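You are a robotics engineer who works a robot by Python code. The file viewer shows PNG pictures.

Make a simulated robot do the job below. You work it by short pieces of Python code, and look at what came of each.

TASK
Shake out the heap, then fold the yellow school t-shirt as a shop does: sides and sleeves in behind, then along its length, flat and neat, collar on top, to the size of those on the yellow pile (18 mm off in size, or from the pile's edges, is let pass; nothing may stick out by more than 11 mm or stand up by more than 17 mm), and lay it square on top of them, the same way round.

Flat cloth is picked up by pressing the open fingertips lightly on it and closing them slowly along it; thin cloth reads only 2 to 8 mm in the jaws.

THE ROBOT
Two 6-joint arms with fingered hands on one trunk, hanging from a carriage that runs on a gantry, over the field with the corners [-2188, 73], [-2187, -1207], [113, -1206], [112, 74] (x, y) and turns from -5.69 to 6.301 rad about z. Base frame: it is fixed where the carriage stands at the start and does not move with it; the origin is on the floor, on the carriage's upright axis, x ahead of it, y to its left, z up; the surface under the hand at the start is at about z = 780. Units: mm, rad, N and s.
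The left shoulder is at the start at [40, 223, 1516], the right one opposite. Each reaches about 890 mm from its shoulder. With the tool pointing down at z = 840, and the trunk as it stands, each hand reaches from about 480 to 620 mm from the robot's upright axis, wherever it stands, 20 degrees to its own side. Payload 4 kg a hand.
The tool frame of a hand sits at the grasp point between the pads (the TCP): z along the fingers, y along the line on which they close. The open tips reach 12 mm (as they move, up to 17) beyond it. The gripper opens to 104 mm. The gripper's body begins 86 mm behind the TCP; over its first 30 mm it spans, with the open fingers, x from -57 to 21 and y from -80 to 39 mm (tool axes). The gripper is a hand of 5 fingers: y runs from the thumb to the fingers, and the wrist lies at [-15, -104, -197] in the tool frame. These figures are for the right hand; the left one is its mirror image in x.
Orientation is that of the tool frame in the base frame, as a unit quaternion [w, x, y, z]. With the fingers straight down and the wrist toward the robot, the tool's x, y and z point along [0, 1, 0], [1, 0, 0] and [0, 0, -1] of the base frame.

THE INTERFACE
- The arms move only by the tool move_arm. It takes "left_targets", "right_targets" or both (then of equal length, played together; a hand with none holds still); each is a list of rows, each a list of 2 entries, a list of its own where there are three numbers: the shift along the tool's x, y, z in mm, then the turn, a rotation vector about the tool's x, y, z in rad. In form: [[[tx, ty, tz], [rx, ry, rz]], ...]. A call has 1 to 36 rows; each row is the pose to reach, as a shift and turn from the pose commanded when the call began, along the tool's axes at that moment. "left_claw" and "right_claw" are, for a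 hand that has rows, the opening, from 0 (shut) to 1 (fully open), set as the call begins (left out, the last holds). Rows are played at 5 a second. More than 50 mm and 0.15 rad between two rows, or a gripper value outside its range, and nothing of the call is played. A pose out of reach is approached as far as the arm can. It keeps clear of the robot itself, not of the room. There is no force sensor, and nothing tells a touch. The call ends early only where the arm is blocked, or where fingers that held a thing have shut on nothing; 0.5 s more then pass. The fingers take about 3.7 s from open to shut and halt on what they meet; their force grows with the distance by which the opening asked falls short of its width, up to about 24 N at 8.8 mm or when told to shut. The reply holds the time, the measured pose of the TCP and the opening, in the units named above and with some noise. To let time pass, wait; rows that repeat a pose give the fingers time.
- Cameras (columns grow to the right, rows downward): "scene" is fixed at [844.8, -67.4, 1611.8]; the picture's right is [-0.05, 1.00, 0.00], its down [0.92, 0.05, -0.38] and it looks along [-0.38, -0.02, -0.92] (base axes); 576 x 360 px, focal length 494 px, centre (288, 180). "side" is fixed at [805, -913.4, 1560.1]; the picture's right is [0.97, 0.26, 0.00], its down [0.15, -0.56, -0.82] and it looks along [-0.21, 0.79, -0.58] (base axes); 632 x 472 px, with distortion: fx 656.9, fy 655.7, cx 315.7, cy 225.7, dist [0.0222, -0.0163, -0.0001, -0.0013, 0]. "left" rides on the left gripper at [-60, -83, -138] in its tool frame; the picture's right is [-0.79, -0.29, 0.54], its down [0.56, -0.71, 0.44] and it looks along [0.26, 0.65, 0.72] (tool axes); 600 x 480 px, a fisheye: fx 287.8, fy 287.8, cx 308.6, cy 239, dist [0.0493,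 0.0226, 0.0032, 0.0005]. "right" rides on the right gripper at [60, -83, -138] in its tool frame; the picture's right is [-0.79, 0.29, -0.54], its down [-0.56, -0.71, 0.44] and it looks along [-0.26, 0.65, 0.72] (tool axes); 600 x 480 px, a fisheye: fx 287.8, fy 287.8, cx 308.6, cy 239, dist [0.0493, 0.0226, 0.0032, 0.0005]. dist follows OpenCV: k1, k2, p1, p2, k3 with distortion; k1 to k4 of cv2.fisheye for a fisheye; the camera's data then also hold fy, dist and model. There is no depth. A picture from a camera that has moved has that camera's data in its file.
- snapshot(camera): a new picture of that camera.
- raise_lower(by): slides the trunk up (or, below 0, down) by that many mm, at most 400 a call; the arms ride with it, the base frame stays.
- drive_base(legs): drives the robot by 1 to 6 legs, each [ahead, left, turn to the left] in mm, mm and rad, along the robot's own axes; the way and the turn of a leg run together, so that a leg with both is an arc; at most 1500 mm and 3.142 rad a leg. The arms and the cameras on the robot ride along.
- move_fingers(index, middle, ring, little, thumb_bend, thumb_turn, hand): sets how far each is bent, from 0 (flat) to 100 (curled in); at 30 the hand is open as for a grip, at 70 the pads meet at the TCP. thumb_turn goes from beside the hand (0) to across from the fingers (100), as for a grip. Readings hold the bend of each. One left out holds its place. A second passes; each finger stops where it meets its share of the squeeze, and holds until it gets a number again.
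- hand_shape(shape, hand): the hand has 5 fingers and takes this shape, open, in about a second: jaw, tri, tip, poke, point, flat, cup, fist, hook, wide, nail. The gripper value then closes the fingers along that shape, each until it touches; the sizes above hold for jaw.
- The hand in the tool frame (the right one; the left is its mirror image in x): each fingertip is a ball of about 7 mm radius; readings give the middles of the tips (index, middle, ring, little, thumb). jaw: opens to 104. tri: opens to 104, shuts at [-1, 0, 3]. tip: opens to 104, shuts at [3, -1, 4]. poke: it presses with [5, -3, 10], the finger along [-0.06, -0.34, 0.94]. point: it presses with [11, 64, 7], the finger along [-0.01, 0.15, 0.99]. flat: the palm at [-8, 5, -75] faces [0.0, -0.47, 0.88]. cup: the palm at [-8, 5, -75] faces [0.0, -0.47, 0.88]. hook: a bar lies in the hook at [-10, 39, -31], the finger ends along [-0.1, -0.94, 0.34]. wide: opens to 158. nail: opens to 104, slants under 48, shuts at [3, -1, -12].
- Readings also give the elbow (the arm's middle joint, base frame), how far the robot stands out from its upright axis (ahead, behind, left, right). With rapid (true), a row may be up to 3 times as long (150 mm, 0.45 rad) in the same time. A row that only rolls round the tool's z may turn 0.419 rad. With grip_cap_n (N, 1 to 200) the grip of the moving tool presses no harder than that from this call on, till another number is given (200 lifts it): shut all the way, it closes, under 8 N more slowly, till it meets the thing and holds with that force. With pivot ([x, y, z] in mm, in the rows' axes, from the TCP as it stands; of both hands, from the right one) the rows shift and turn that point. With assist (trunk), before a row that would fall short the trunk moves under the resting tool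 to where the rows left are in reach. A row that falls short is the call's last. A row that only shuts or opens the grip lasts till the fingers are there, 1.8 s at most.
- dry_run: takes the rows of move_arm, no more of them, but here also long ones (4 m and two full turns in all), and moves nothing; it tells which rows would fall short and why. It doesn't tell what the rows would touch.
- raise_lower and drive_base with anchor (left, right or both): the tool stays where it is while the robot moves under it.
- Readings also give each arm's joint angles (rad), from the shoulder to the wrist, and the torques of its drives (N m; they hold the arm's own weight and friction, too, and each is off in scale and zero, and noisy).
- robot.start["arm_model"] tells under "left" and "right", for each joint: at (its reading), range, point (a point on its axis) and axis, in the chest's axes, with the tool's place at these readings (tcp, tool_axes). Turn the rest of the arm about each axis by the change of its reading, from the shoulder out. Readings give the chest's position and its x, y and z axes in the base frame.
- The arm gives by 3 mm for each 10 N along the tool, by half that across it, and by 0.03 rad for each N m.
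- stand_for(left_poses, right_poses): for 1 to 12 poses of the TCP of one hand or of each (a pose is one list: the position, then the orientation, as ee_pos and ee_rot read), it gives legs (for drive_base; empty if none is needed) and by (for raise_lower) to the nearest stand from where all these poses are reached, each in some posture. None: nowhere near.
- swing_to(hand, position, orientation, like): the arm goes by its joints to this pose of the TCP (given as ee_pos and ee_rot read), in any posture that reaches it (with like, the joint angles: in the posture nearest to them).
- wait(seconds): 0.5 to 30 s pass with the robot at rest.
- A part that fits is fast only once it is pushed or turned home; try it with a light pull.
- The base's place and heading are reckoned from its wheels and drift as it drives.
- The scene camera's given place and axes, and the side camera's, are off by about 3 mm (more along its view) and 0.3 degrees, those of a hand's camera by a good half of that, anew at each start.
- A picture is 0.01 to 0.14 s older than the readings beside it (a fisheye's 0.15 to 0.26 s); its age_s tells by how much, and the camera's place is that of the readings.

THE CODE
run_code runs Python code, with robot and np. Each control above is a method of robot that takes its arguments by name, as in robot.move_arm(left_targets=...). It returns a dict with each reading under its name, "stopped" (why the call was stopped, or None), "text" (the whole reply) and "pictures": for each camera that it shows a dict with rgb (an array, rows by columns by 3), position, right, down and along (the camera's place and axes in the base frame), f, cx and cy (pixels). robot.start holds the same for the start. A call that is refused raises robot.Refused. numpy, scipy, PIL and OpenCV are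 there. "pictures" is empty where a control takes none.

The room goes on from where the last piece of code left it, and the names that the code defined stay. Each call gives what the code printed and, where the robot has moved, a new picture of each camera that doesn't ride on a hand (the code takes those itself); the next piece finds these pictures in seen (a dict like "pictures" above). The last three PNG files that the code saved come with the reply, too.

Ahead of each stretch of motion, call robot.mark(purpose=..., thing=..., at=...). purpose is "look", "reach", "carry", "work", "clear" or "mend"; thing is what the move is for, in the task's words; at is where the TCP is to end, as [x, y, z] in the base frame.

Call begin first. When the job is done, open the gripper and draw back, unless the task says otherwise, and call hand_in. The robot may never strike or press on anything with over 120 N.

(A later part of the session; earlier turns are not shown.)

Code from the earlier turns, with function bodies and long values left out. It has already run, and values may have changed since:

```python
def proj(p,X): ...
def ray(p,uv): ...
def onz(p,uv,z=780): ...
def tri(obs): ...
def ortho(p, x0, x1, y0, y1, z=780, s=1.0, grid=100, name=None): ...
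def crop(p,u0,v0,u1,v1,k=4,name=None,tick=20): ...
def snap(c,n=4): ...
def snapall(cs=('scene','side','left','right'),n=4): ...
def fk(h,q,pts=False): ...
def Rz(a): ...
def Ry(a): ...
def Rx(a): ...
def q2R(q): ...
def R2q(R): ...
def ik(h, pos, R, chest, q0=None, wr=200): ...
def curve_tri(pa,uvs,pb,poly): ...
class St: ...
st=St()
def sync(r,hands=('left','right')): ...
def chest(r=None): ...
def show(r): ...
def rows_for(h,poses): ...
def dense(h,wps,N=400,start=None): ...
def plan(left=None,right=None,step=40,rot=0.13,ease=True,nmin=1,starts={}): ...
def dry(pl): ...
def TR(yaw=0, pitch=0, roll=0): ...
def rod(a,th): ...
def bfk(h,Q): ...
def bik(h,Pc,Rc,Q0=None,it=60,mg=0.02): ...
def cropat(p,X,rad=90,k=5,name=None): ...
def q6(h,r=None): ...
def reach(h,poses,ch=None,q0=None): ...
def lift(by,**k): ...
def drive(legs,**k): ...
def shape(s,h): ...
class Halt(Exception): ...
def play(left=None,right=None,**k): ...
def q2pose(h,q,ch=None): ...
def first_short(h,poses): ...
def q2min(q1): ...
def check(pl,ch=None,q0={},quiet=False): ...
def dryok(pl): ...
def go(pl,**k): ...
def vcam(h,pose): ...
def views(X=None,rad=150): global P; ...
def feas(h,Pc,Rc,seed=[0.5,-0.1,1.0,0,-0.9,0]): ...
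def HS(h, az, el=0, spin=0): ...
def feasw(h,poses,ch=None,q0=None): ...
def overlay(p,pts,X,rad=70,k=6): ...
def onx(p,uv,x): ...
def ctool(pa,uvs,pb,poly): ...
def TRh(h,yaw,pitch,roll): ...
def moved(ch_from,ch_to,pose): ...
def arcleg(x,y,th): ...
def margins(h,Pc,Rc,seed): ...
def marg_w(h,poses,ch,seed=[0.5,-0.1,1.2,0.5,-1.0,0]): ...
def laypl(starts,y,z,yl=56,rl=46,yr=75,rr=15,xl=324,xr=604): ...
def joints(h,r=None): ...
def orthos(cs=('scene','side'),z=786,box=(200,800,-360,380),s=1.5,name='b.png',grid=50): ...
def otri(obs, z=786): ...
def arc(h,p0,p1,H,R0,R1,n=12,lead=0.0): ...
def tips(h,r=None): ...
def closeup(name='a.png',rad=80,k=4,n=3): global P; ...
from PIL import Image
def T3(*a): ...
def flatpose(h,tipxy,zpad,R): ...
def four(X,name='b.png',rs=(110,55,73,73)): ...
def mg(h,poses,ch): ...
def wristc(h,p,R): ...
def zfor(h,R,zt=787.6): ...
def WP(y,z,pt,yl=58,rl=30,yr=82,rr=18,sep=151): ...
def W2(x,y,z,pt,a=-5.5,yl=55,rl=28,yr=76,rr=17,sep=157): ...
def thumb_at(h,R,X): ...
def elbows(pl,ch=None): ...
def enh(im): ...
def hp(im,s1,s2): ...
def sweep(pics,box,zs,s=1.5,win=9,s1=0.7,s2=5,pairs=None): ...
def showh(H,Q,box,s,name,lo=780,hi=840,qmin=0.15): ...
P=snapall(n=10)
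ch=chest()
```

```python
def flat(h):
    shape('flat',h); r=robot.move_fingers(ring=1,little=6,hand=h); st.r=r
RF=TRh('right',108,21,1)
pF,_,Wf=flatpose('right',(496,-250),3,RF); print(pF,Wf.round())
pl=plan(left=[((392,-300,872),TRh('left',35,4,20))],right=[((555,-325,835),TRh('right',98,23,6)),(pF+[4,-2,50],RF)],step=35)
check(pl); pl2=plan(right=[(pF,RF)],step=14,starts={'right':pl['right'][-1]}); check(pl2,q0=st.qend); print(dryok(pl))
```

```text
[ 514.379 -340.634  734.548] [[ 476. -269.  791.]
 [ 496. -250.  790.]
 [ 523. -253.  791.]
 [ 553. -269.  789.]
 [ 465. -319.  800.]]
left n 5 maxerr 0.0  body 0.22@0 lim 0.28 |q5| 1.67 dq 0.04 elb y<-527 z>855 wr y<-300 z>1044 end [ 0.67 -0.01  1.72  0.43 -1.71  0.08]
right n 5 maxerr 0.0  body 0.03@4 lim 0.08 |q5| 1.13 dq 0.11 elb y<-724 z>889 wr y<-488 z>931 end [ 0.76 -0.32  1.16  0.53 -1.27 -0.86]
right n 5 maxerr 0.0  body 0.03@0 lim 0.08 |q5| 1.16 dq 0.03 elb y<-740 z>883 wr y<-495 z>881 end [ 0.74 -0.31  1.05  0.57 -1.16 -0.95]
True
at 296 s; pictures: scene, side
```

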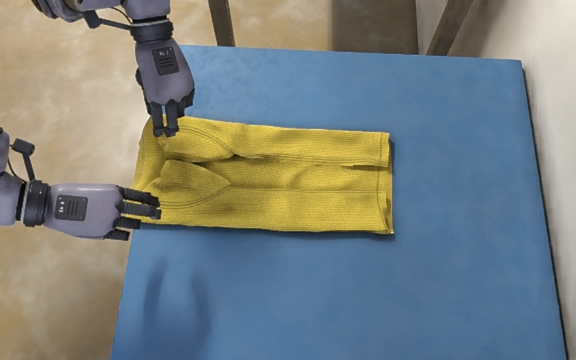

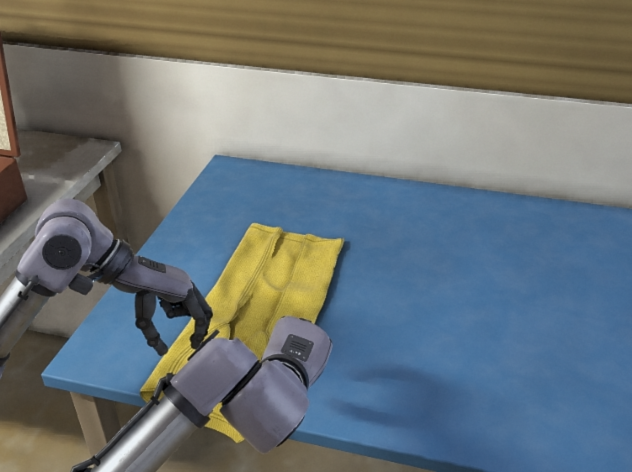

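```python
flat('right')
pF,_,Wf=flatpose('right',(499,-262),3,RF)
pl=plan(left=[((392,-300,872),TRh('left',35,4,20))],right=[((560,-332,835),TRh('right',98,23,6)),(pF+[3,-2,50],RF)],step=35)
pl2=plan(right=[(pF,RF)],step=14,starts={'right':pl['right'][-1]})
full={'left':pl['left']+[pl['left'][-1]]*len(pl2['right']),'right':pl['right']+pl2['right']}
r=go(full); t0=np.array(r['right_joint torques']); print(t0,r['right_bend'])
r=play(right=[(pF+[0,0,-4],RF),(pF+[0,0,-8],RF)]); print(np.array(r['right_joint torques'])-t0,r['right_bend'])
P=views()
```

```text
right flat [4.0, 5.0, 7.0, 9.0, 74.0, 6.0] [[14.4, 91.3, -19.9], [-9.8, 99.5, -13.1], [-33.8, 90.4, -15.9], [-58.1, 69.9, -30.4], [44.5, 53.1, -45.4]] 96.1
left n 10 maxerr 0.0  body 0.22@0 lim 0.28 |q5| 1.67 dq 0.04 elb y<-527 z>856 wr y<-300 z>1044 end [ 0.68 -0.01  1.72  0.43 -1.71  0.08]
right n 10 maxerr 0.0  body 0.03@5 lim 0.09 |q5| 1.13 dq 0.11 elb y<-726 z>874 wr y<-490 z>881 end [ 0.7  -0.3   1.11  0.57 -1.2  -0.94]
t 300.2 stopped None chest [ 109.3   -880.    1105.3      0.854]
  left [ 392.6 -300.4  872. ] err [ 0.6 -0.4  0. ] rot err 0.007 w 31.2 q [ 0.68 -0.01  0.    1.72  0.43 -1.71  0.08] elb [128.0, -527.0, 856.0]
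  right [ 517.6 -352.9  736. ] err [ 0.2 -0.3  1.5] rot err 0.010 w 38.4 q [ 0.7  -0.3   0.    1.12  0.58 -1.2  -0.95] elb [382.0, -753.0, 873.0]
[17.79 -5.26  0.06  7.59 -0.16  0.36 -0.2 ] [0.0, 0.0, 1.0, 6.0, 70.0, 0.0]
t 301.0 stopped None chest [ 109.4   -879.9   1105.3      0.854]
  left [ 392.7 -300.3  871.8] err [ 0.7 -0.3 -0.2] rot err 0.007 w 31.2 q [ 0.68 -0.01  0.    1.72  0.43 -1.71  0.08] elb [128.0, -527.0, 856.0]
  right [ 517.9 -351.7  731.3] err [0.5 0.9 4.8] rot err 0.026 w 38.8 q [ 0.69 -0.29  0.    1.11  0.6  -1.18 -0.97] elb [382.0, -755.0, 871.0]
[-3.76  2.   -0.05 -3.08 -0.67 -0.65  0.06] [0.0, 0.0, 0.0, 4.0, 70.0, 0.0]
at 301 s; pictures: scene, side, a.png
```

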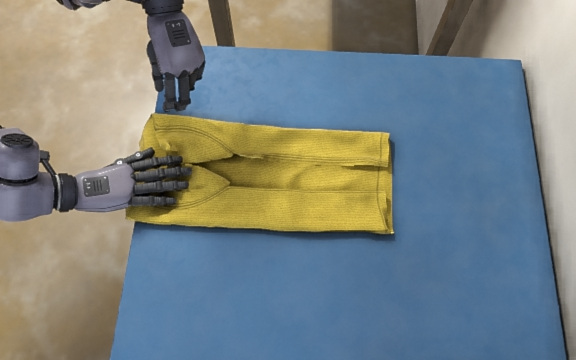

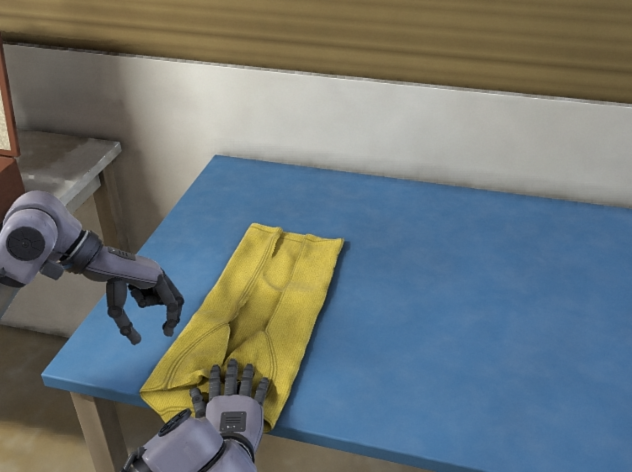

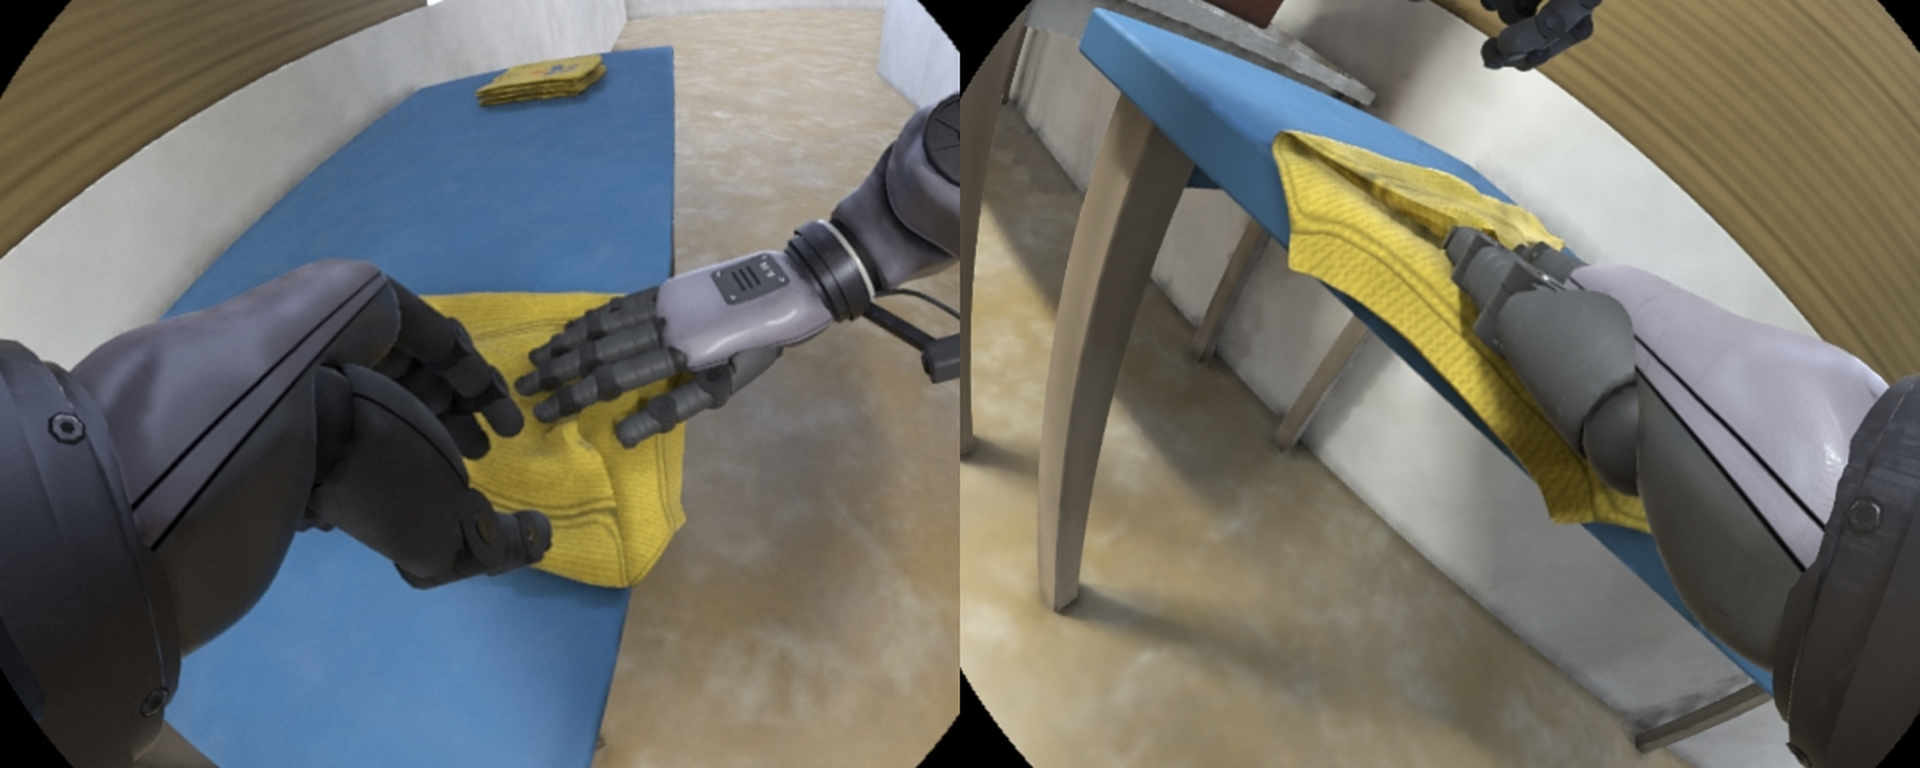

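```python
rows=[(pF+[0,0,-12],RF),(pF+[0,0,-15],RF),(pF+[0,-4,-14],RF),(pF+[0,-11,-10],RF),(pF+[0,-18,-5],RF),(pF+[0,-22,0],RF)]
check({'right':rows})
r=play(right=rows); print(np.array(r['right_joint torques'])-t0,r['right_bend'])
robot.mark(purpose='clear',thing='sleeves',at=[575,-360,810])
pl=plan(right=[(pF+[4,-22,45],RF),((585,-365,810),TRh('right',98,21,4))],step=30)
go(pl)
P=views(); P37=P
Image.fromarray(np.hstack([ortho(P[c],340,660,-420,110,z=795,s=2.0,grid=50) for c in ('scene','side','left')])).save('b.png')
```

```text
right n 6 maxerr 0.0  body 0.01@5 lim 0.11 |q5| 1.16 dq 0.05 elb y<-753 z>857 wr y<-507 z>866 end [ 0.63 -0.29  1.24  0.57 -1.26 -0.93]
t 302.7 stopped None chest [ 109.1   -879.9   1105.2      0.854]
  left [ 392.3 -300.2  872.1] err [ 0.3 -0.2  0.1] rot err 0.007 w 31.2 q [ 0.68 -0.01  0.    1.72  0.43 -1.71  0.08] elb [128.0, -527.0, 856.0]
  right [ 517.8 -374.7  734.8] err [ 0.4 -0.1  0.3] rot err 0.005 w 38.4 q [ 0.63 -0.29  0.    1.24  0.57 -1.26 -0.94] elb [374.0, -767.0, 857.0]
[-0.19  0.43  0.05 -0.62 -0.23 -0.22  0.1 ] [0.0, 0.0, 0.0, 5.0, 70.0, 0.0]
right n 5 maxerr 0.0  body 0.01@0 lim 0.10 |q5| 1.27 dq 0.09 elb y<-752 z>859 wr y<-527 z>896 end [ 0.79 -0.21  1.21  0.56 -1.27 -0.71]
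t 304.3 stopped None chest [ 108.9   -880.3   1105.2      0.854]
  left [ 391.9 -300.6  871.8] err [-0.1 -0.6 -0.2] rot err 0.007 w 31.2 q [ 0.68 -0.01  0.    1.72  0.43 -1.71  0.08] elb [128.0, -527.0, 856.0]
  right [ 584.8 -365.6  809.9] err [-0.2 -0.6 -0.1] rot err 0.003 w 38.4 q [ 0.79 -0.21  0.    1.21  0.56 -1.27 -0.71] elb [420.0, -753.0, 890.0]
at 304 s; pictures: scene, side, a.png, b.png
```

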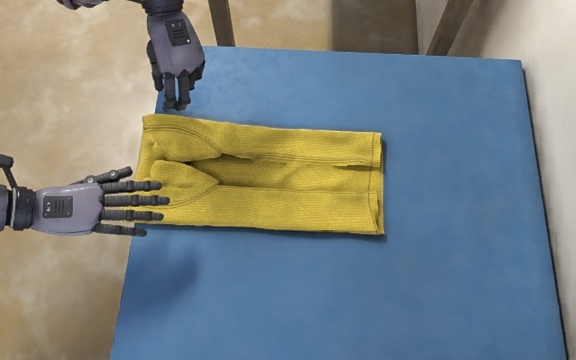

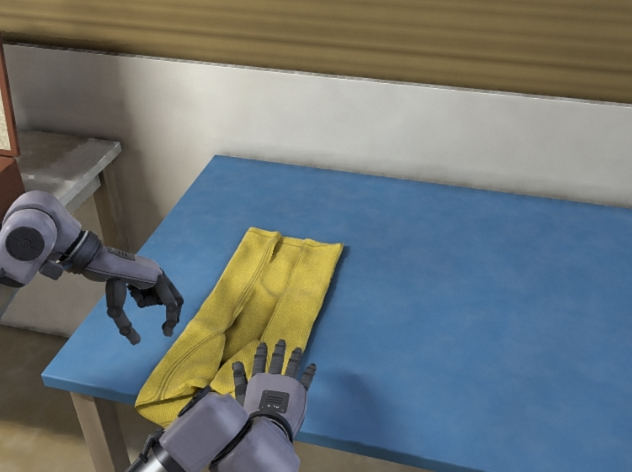

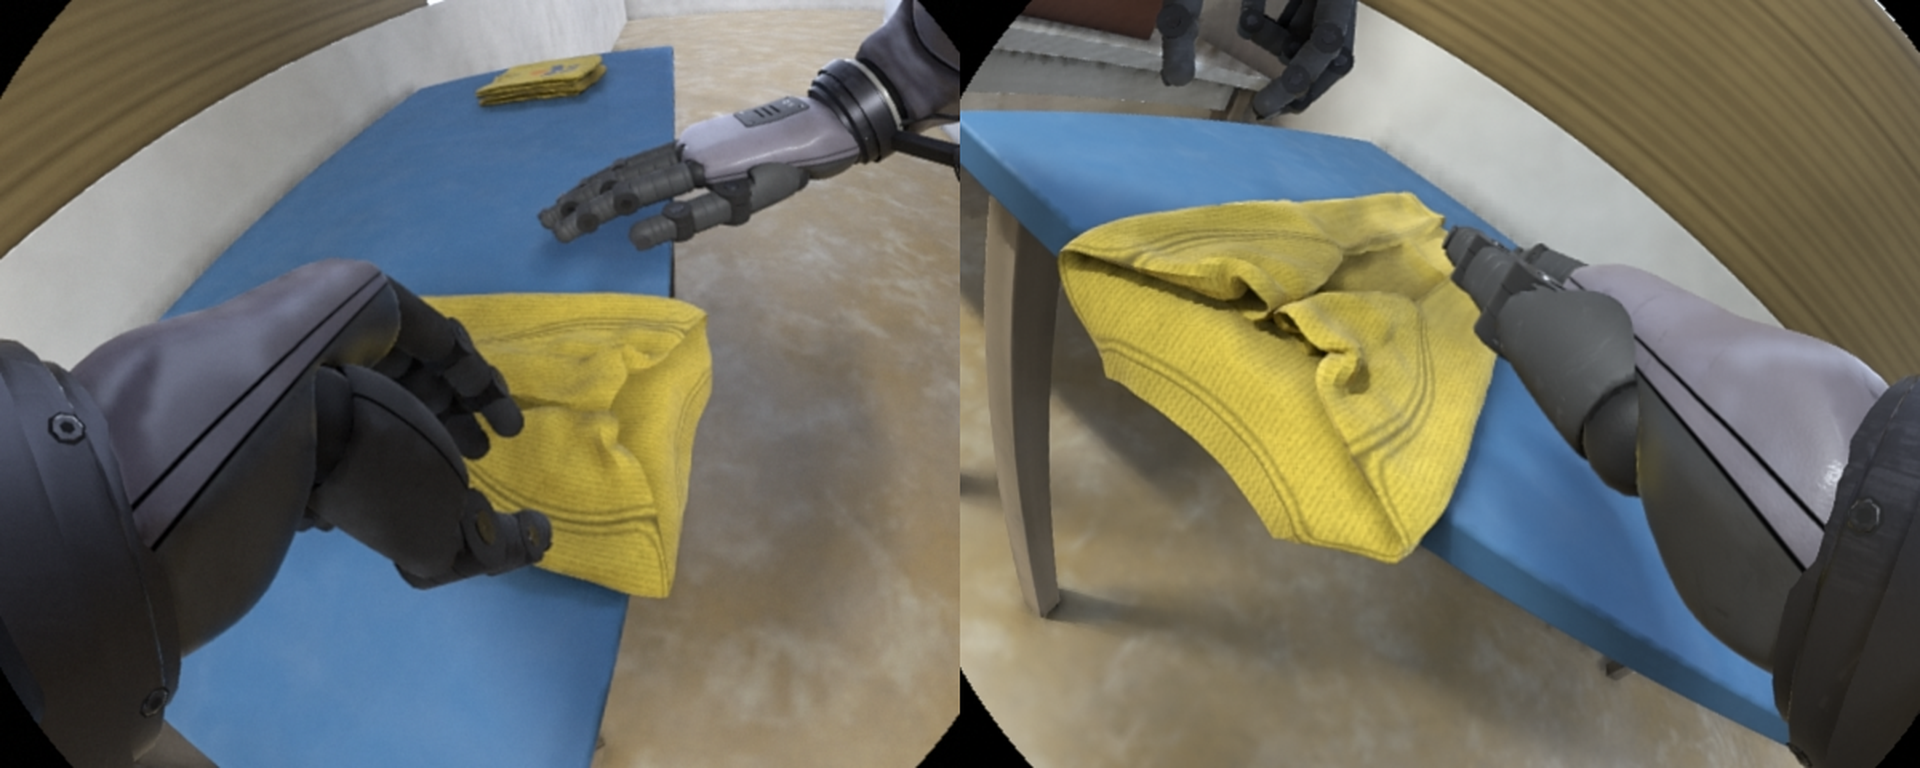

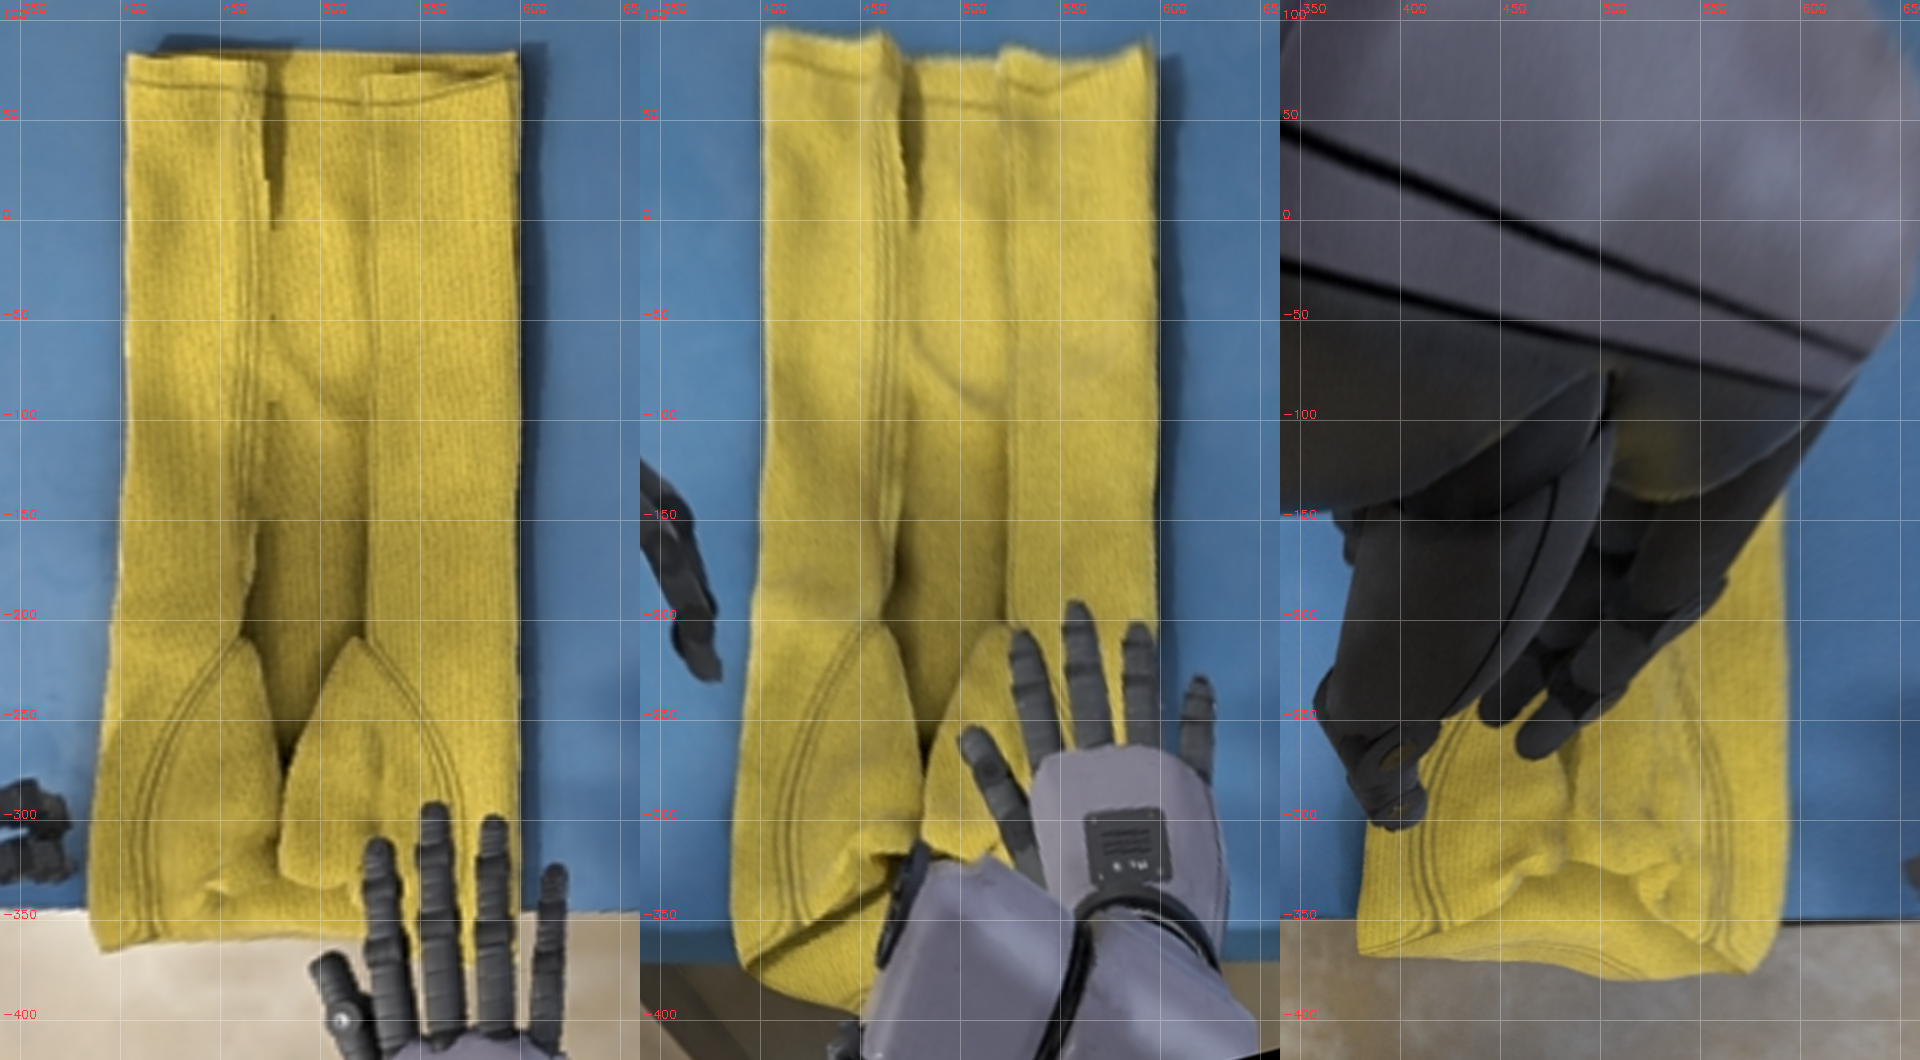

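```python
P=snapall(n=10); P37=P
Image.fromarray(enh(crop(P['right'],50,110,340,360,6))).save('a.png')
Image.fromarray(enh(crop(P['left'],280,170,460,390,7))).save('b.png')
Image.fromarray(enh(crop(P['scene'],125,105,235,215,12,tick=10))).save('c.png')
```

```text
at 304 s; pictures: a.png, b.png, c.png
```

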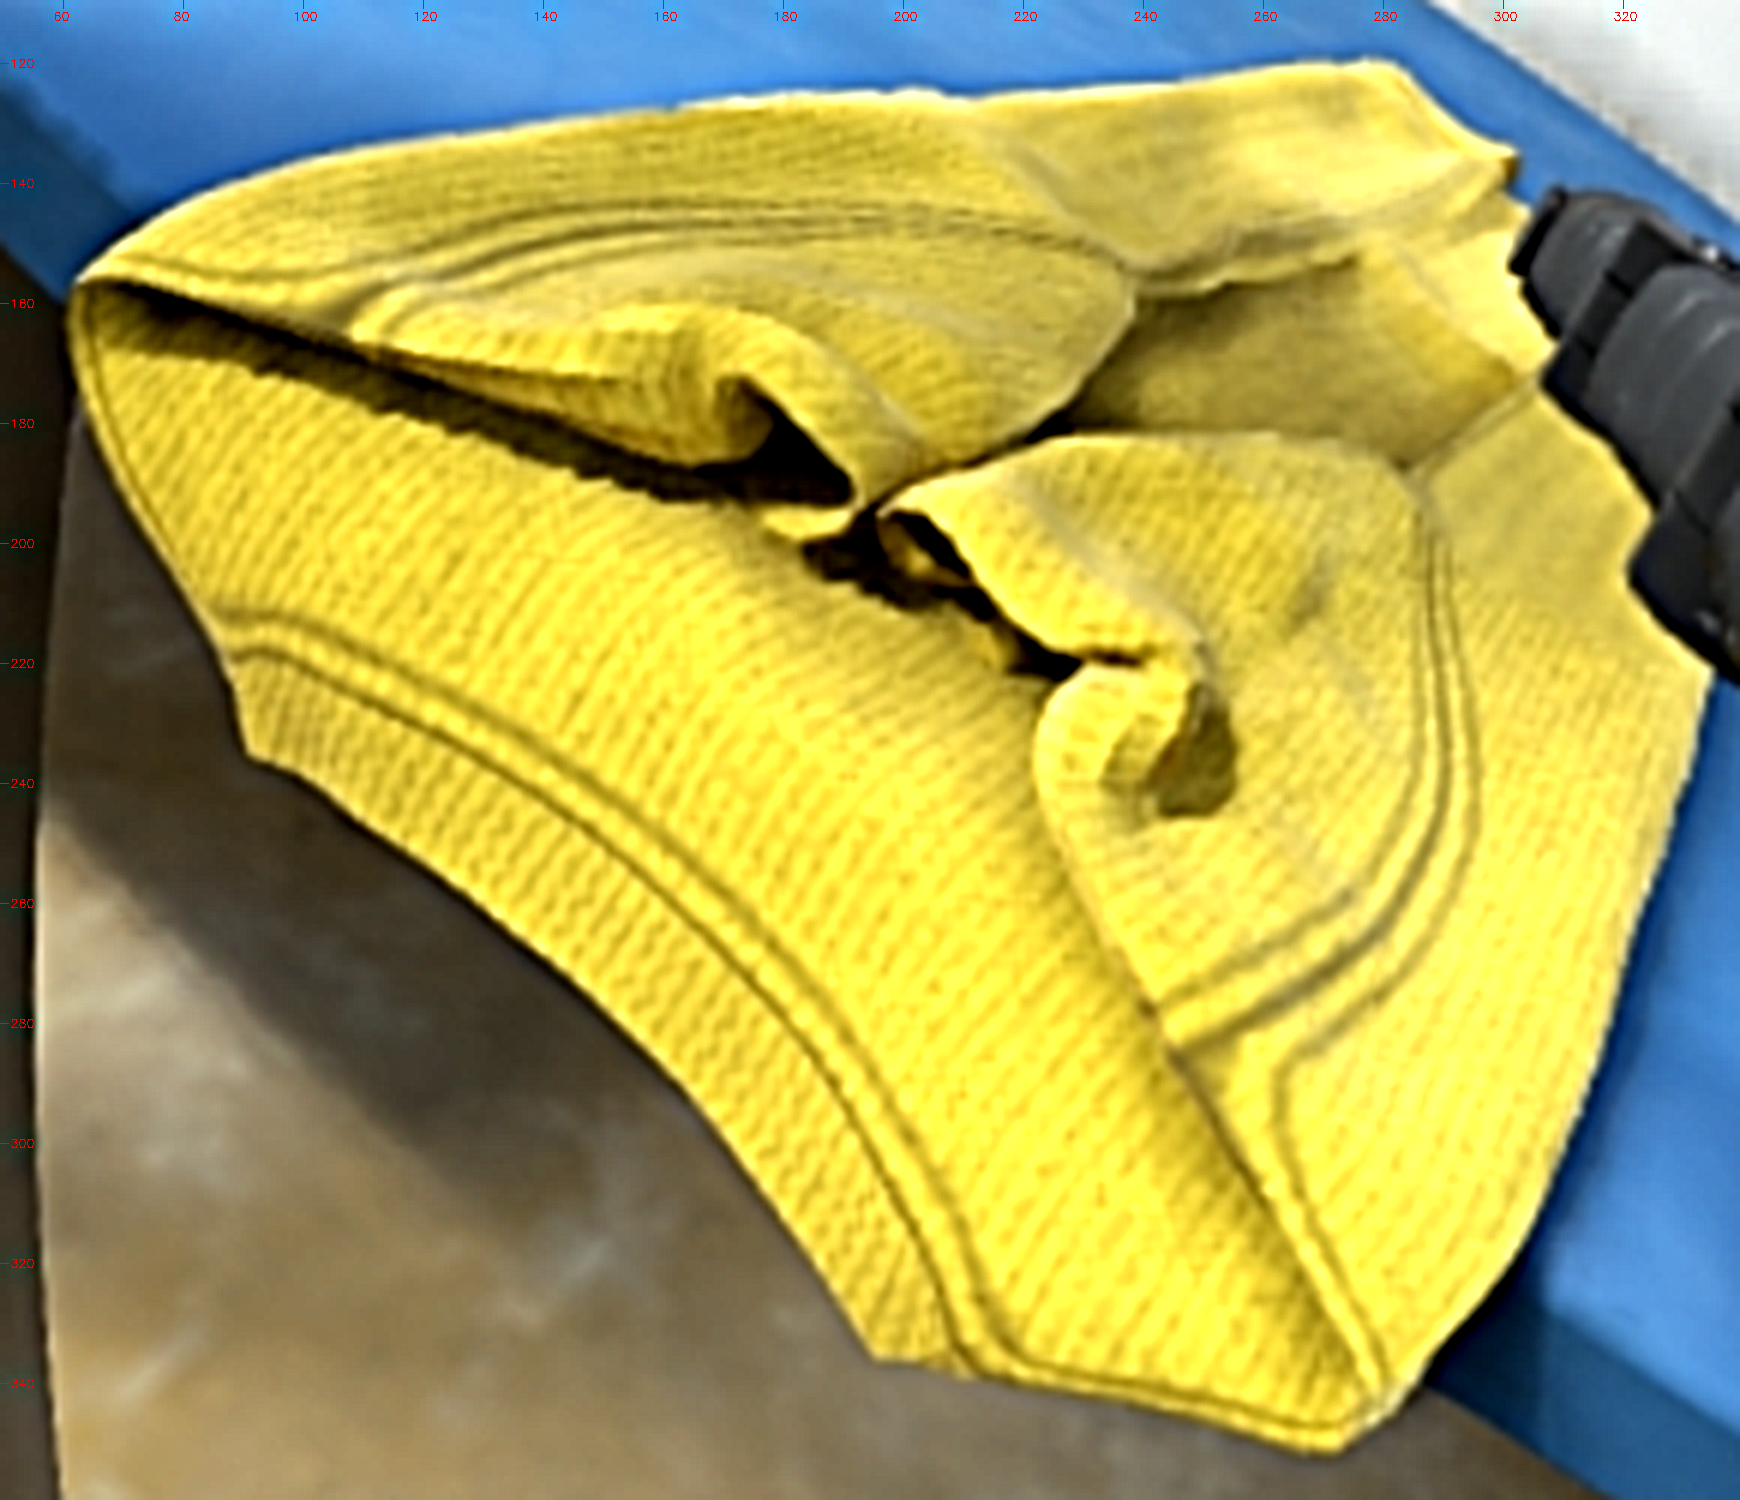

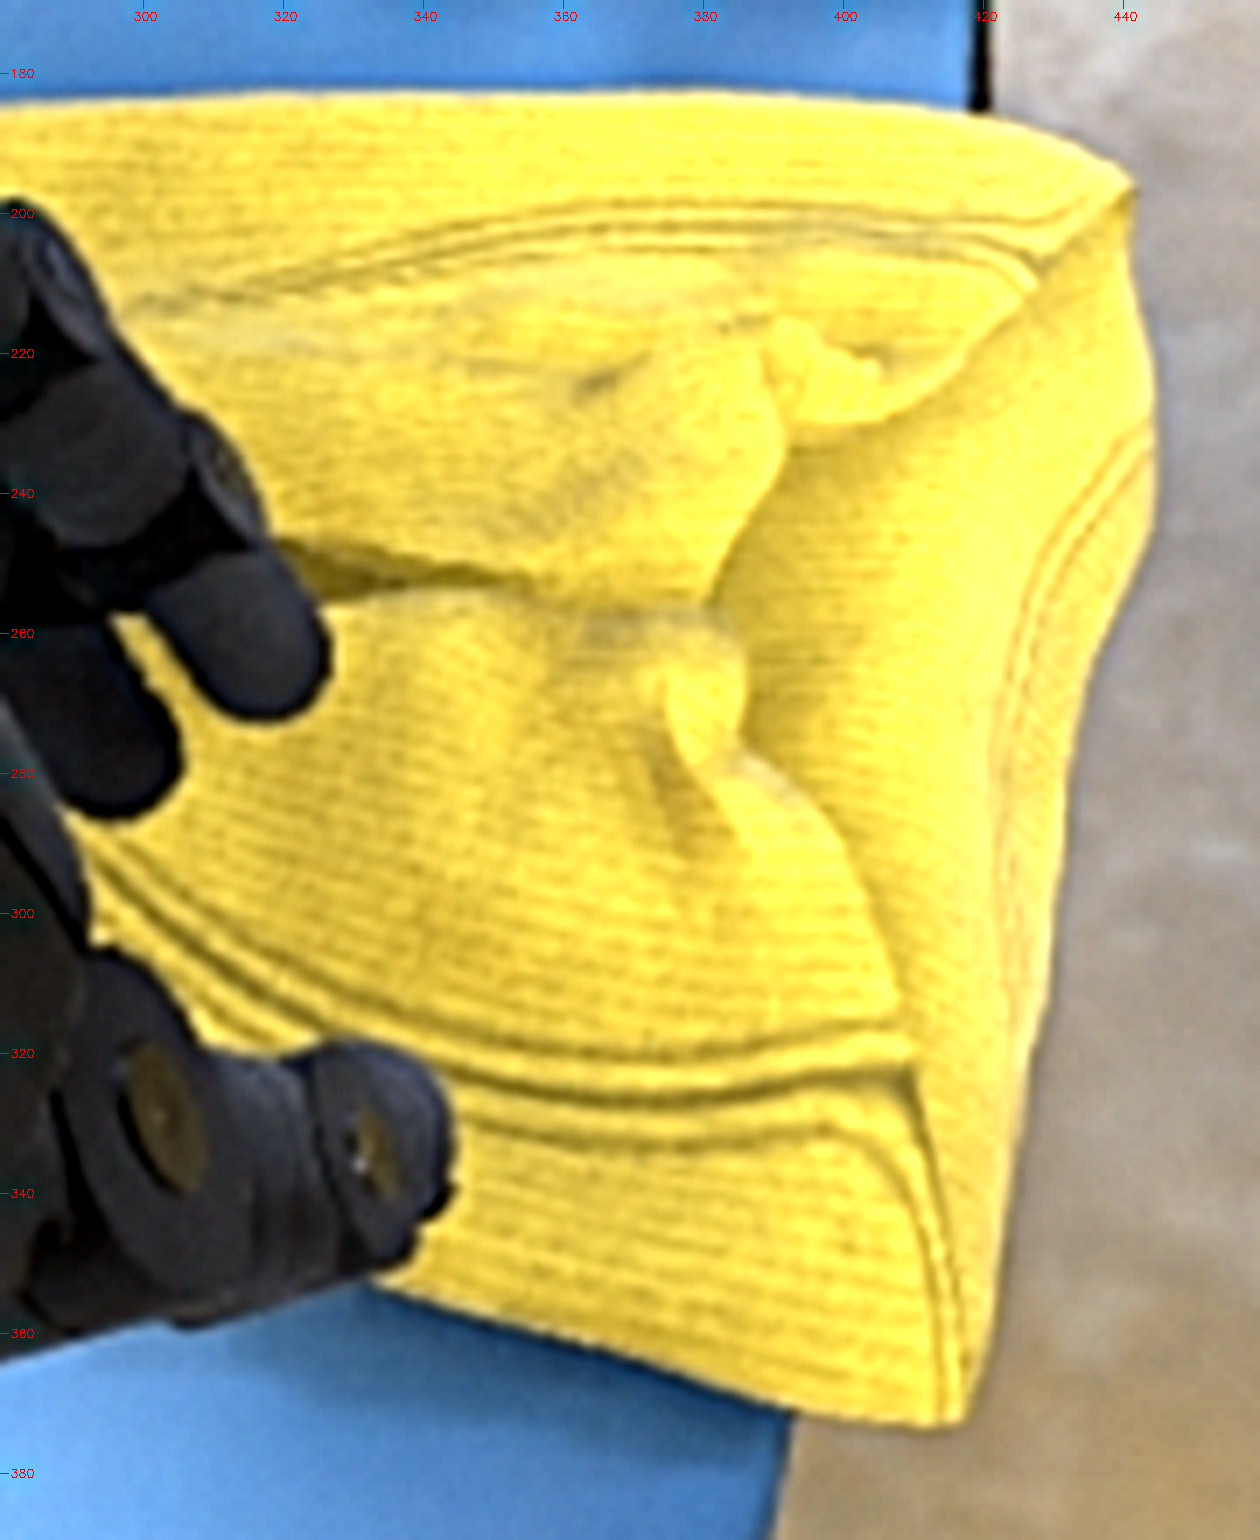

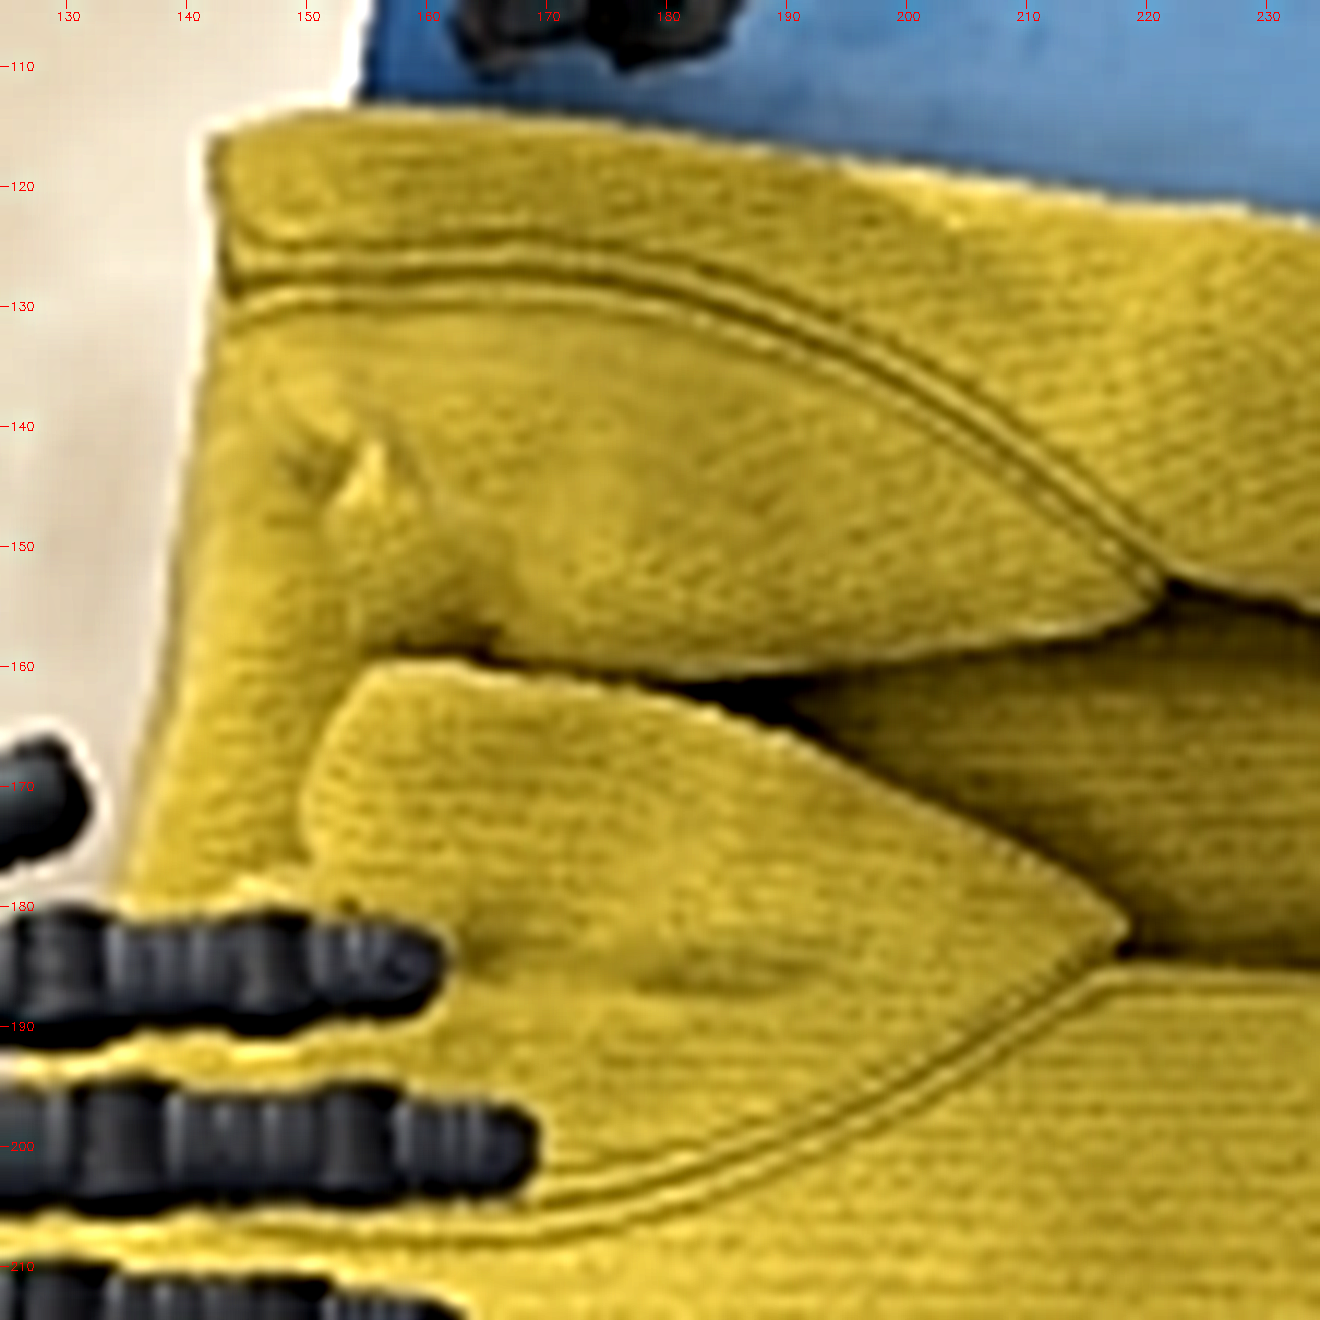

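```python
print('far roll tip',T3(('right',198,193),('scene',155.5,160.5),('left',380,255)))
print('far pleat',T3(('right',247,221),('left',390,216)))
print('far upper edge',T3(('right',228,218),('left',391,231),('scene',150,175)))
print('near pleat top',T3(('right',165,161),('scene',156,143),('left',378,276)))
print('near pleat edge',T3(('right',172,172),('scene',152,148),('left',386,274)))
print('near armhole top',T3(('right',105,166),('scene',143.5,129.5),('left',409,323)))
print('near corner',T3(('right',62,158),('scene',142,116),('left',416,372)))
print('far armhole top',T3(('right',245,285),('left',428,208)))
print('far corner',T3(('right',280,346),('left',441,196)))
print('near armpit',T3(('right',238,157),('scene',222,153)))
print('far armpit',T3(('right',285,189),('scene',218,184)))
print('near tip',T3(('right',91,235),('side',*proj(P['side'],[448,-400,750]))))
```

```text
far roll tip (array([ 482.8, -322.9,  799. ]), [0.7, 2.4, 2.7])
far pleat (array([ 526.7, -324.6,  805.8]), [0.7, 0.7])
far upper edge (array([ 513. , -328.5,  800.4]), [1.0, 1.9, 1.8])
near pleat top (array([ 451.4, -326.5,  807.6]), [2.8, 0.9, 3.0])
near pleat edge (array([ 460. , -331.6,  804.2]), [0.5, 2.4, 2.3])
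near armhole top (array([ 419.9, -357.3,  792.6]), [1.9, 2.6, 2.4])
near corner (array([ 384.2, -368.7,  780.3]), [1.7, 2.9, 2.2])
far armhole top (array([ 553.4, -363.4,  792.1]), [2.3, 2.3])
far corner (array([ 592.5, -377.8,  777.5]), [0.8, 0.8])
near armpit (array([ 460.3, -207.6,  793.8]), [0.6, 0.6])
far armpit (array([ 523.6, -208.2,  796.2]), [1.6, 1.6])
near tip (array([ 467.8, -418.1,  791.2]), [7.4, 7.4])
at 304 s; pictures: none, as the robot has not moved
```

```python
robot.mark(purpose='reach',thing='near sleeve',at=[455,-320,800])
RL=TRh('left',18,0,6)
z,Wt=zfor('left',RL,795.5); pL=np.array([453,-322,z]); print((Wt+pL).round(1))
pl=plan(left=[(pL+[-8,4,35],TRh('left',21,0,9)),(pL,RL)],right=[((650,-365,820),TRh('right',90,21,4))],step=25)
go(pl)
play(left=[(pL+RL[:,1]*[1,1,0]*4*min(1,(i+1)/6),RL) for i in range(7)],lc=0)
robot.mark(purpose='work',thing='draw the near sleeve and shoulder in',at=[490,-316,818])
pl=plan(left=[((466,-320,817),TRh('left',18,-3,6)),((490,-316,820),TRh('left',18,-6,6))],step=11)
go(pl)
P=views()
Image.fromarray(np.hstack([ortho(P[c],340,660,-420,110,z=792,s=2.0,grid=50) for c in ('scene','side','left')])).save('b.png')
```

```text
[[ 477.1 -323.   797.9]
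 [ 472.4 -305.3  795.5]
 [ 430.4 -330.   796.8]]
left n 6 maxerr 0.0  body 0.12@5 lim 0.19 |q5| 1.59 dq 0.11 elb y<-531 z>859 wr y<-302 z>995 end [ 0.72 -0.21  1.41  0.18 -1.59 -0.35]
right n 6 maxerr 0.0  body 0.15@0 lim 0.19 |q5| 1.16 dq 0.04 elb y<-752 z>891 wr y<-528 z>956 end [ 0.88 -0.14  1.07  0.56 -1.16 -0.64]
t 305.9 stopped None chest [ 109.    -880.3   1105.3      0.854]
  left [ 453.4 -322.8  800.6] err [ 0.4 -0.8  0.2] rot err 0.002 w 31.2 q [ 0.72 -0.22  0.    1.42  0.18 -1.59 -0.35] elb [183.0, -567.0, 873.0]
  right [ 650.6 -365.8  820.3] err [ 0.6 -0.8  0.3] rot err 0.003 w 38.4 q [ 0.88 -0.13  0.    1.07  0.56 -1.17 -0.64] elb [454.0, -753.0, 912.0]
t 309.0 stopped None chest [ 109.    -880.2   1105.2      0.854]
  left [ 456.3 -321.4  800.7] err [-0.5 -0.6  0.3] rot err 0.001 w 0.0 q [ 0.73 -0.22  0.    1.4   0.18 -1.58 -0.35] elb [184.9, -566.0, 875.0]
  right [ 650.1 -365.6  820.1] err [ 0.1 -0.6  0.1] rot err 0.002 w 38.4 q [ 0.88 -0.13  0.    1.08  0.56 -1.17 -0.64] elb [454.0, -753.0, 912.0]
left n 6 maxerr 0.0  body 0.13@0 lim 0.15 |q5| 1.58 dq 0.07 elb y<-547 z>879 wr y<-308 z>1000 end [ 0.91 -0.25  1.13  0.12 -1.58 -0.31]
t 310.6 stopped None chest [ 109.1   -880.2   1105.2      0.854]
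  left [ 489.7 -316.2  820.1] err [-0.3 -0.2  0.1] rot err 0.001 w 0.0 q [ 0.91 -0.25  0.    1.13  0.12 -1.58 -0.31] elb [216.0, -547.0, 924.0]
  right [ 649.8 -365.6  820. ] err [-0.2 -0.6  0. ] rot err 0.002 w 38.4 q [ 0.88 -0.14  0.    1.08  0.56 -1.17 -0.64] elb [454.0, -753.0, 911.0]
at 311 s; pictures: scene, side, a.png, b.png
```

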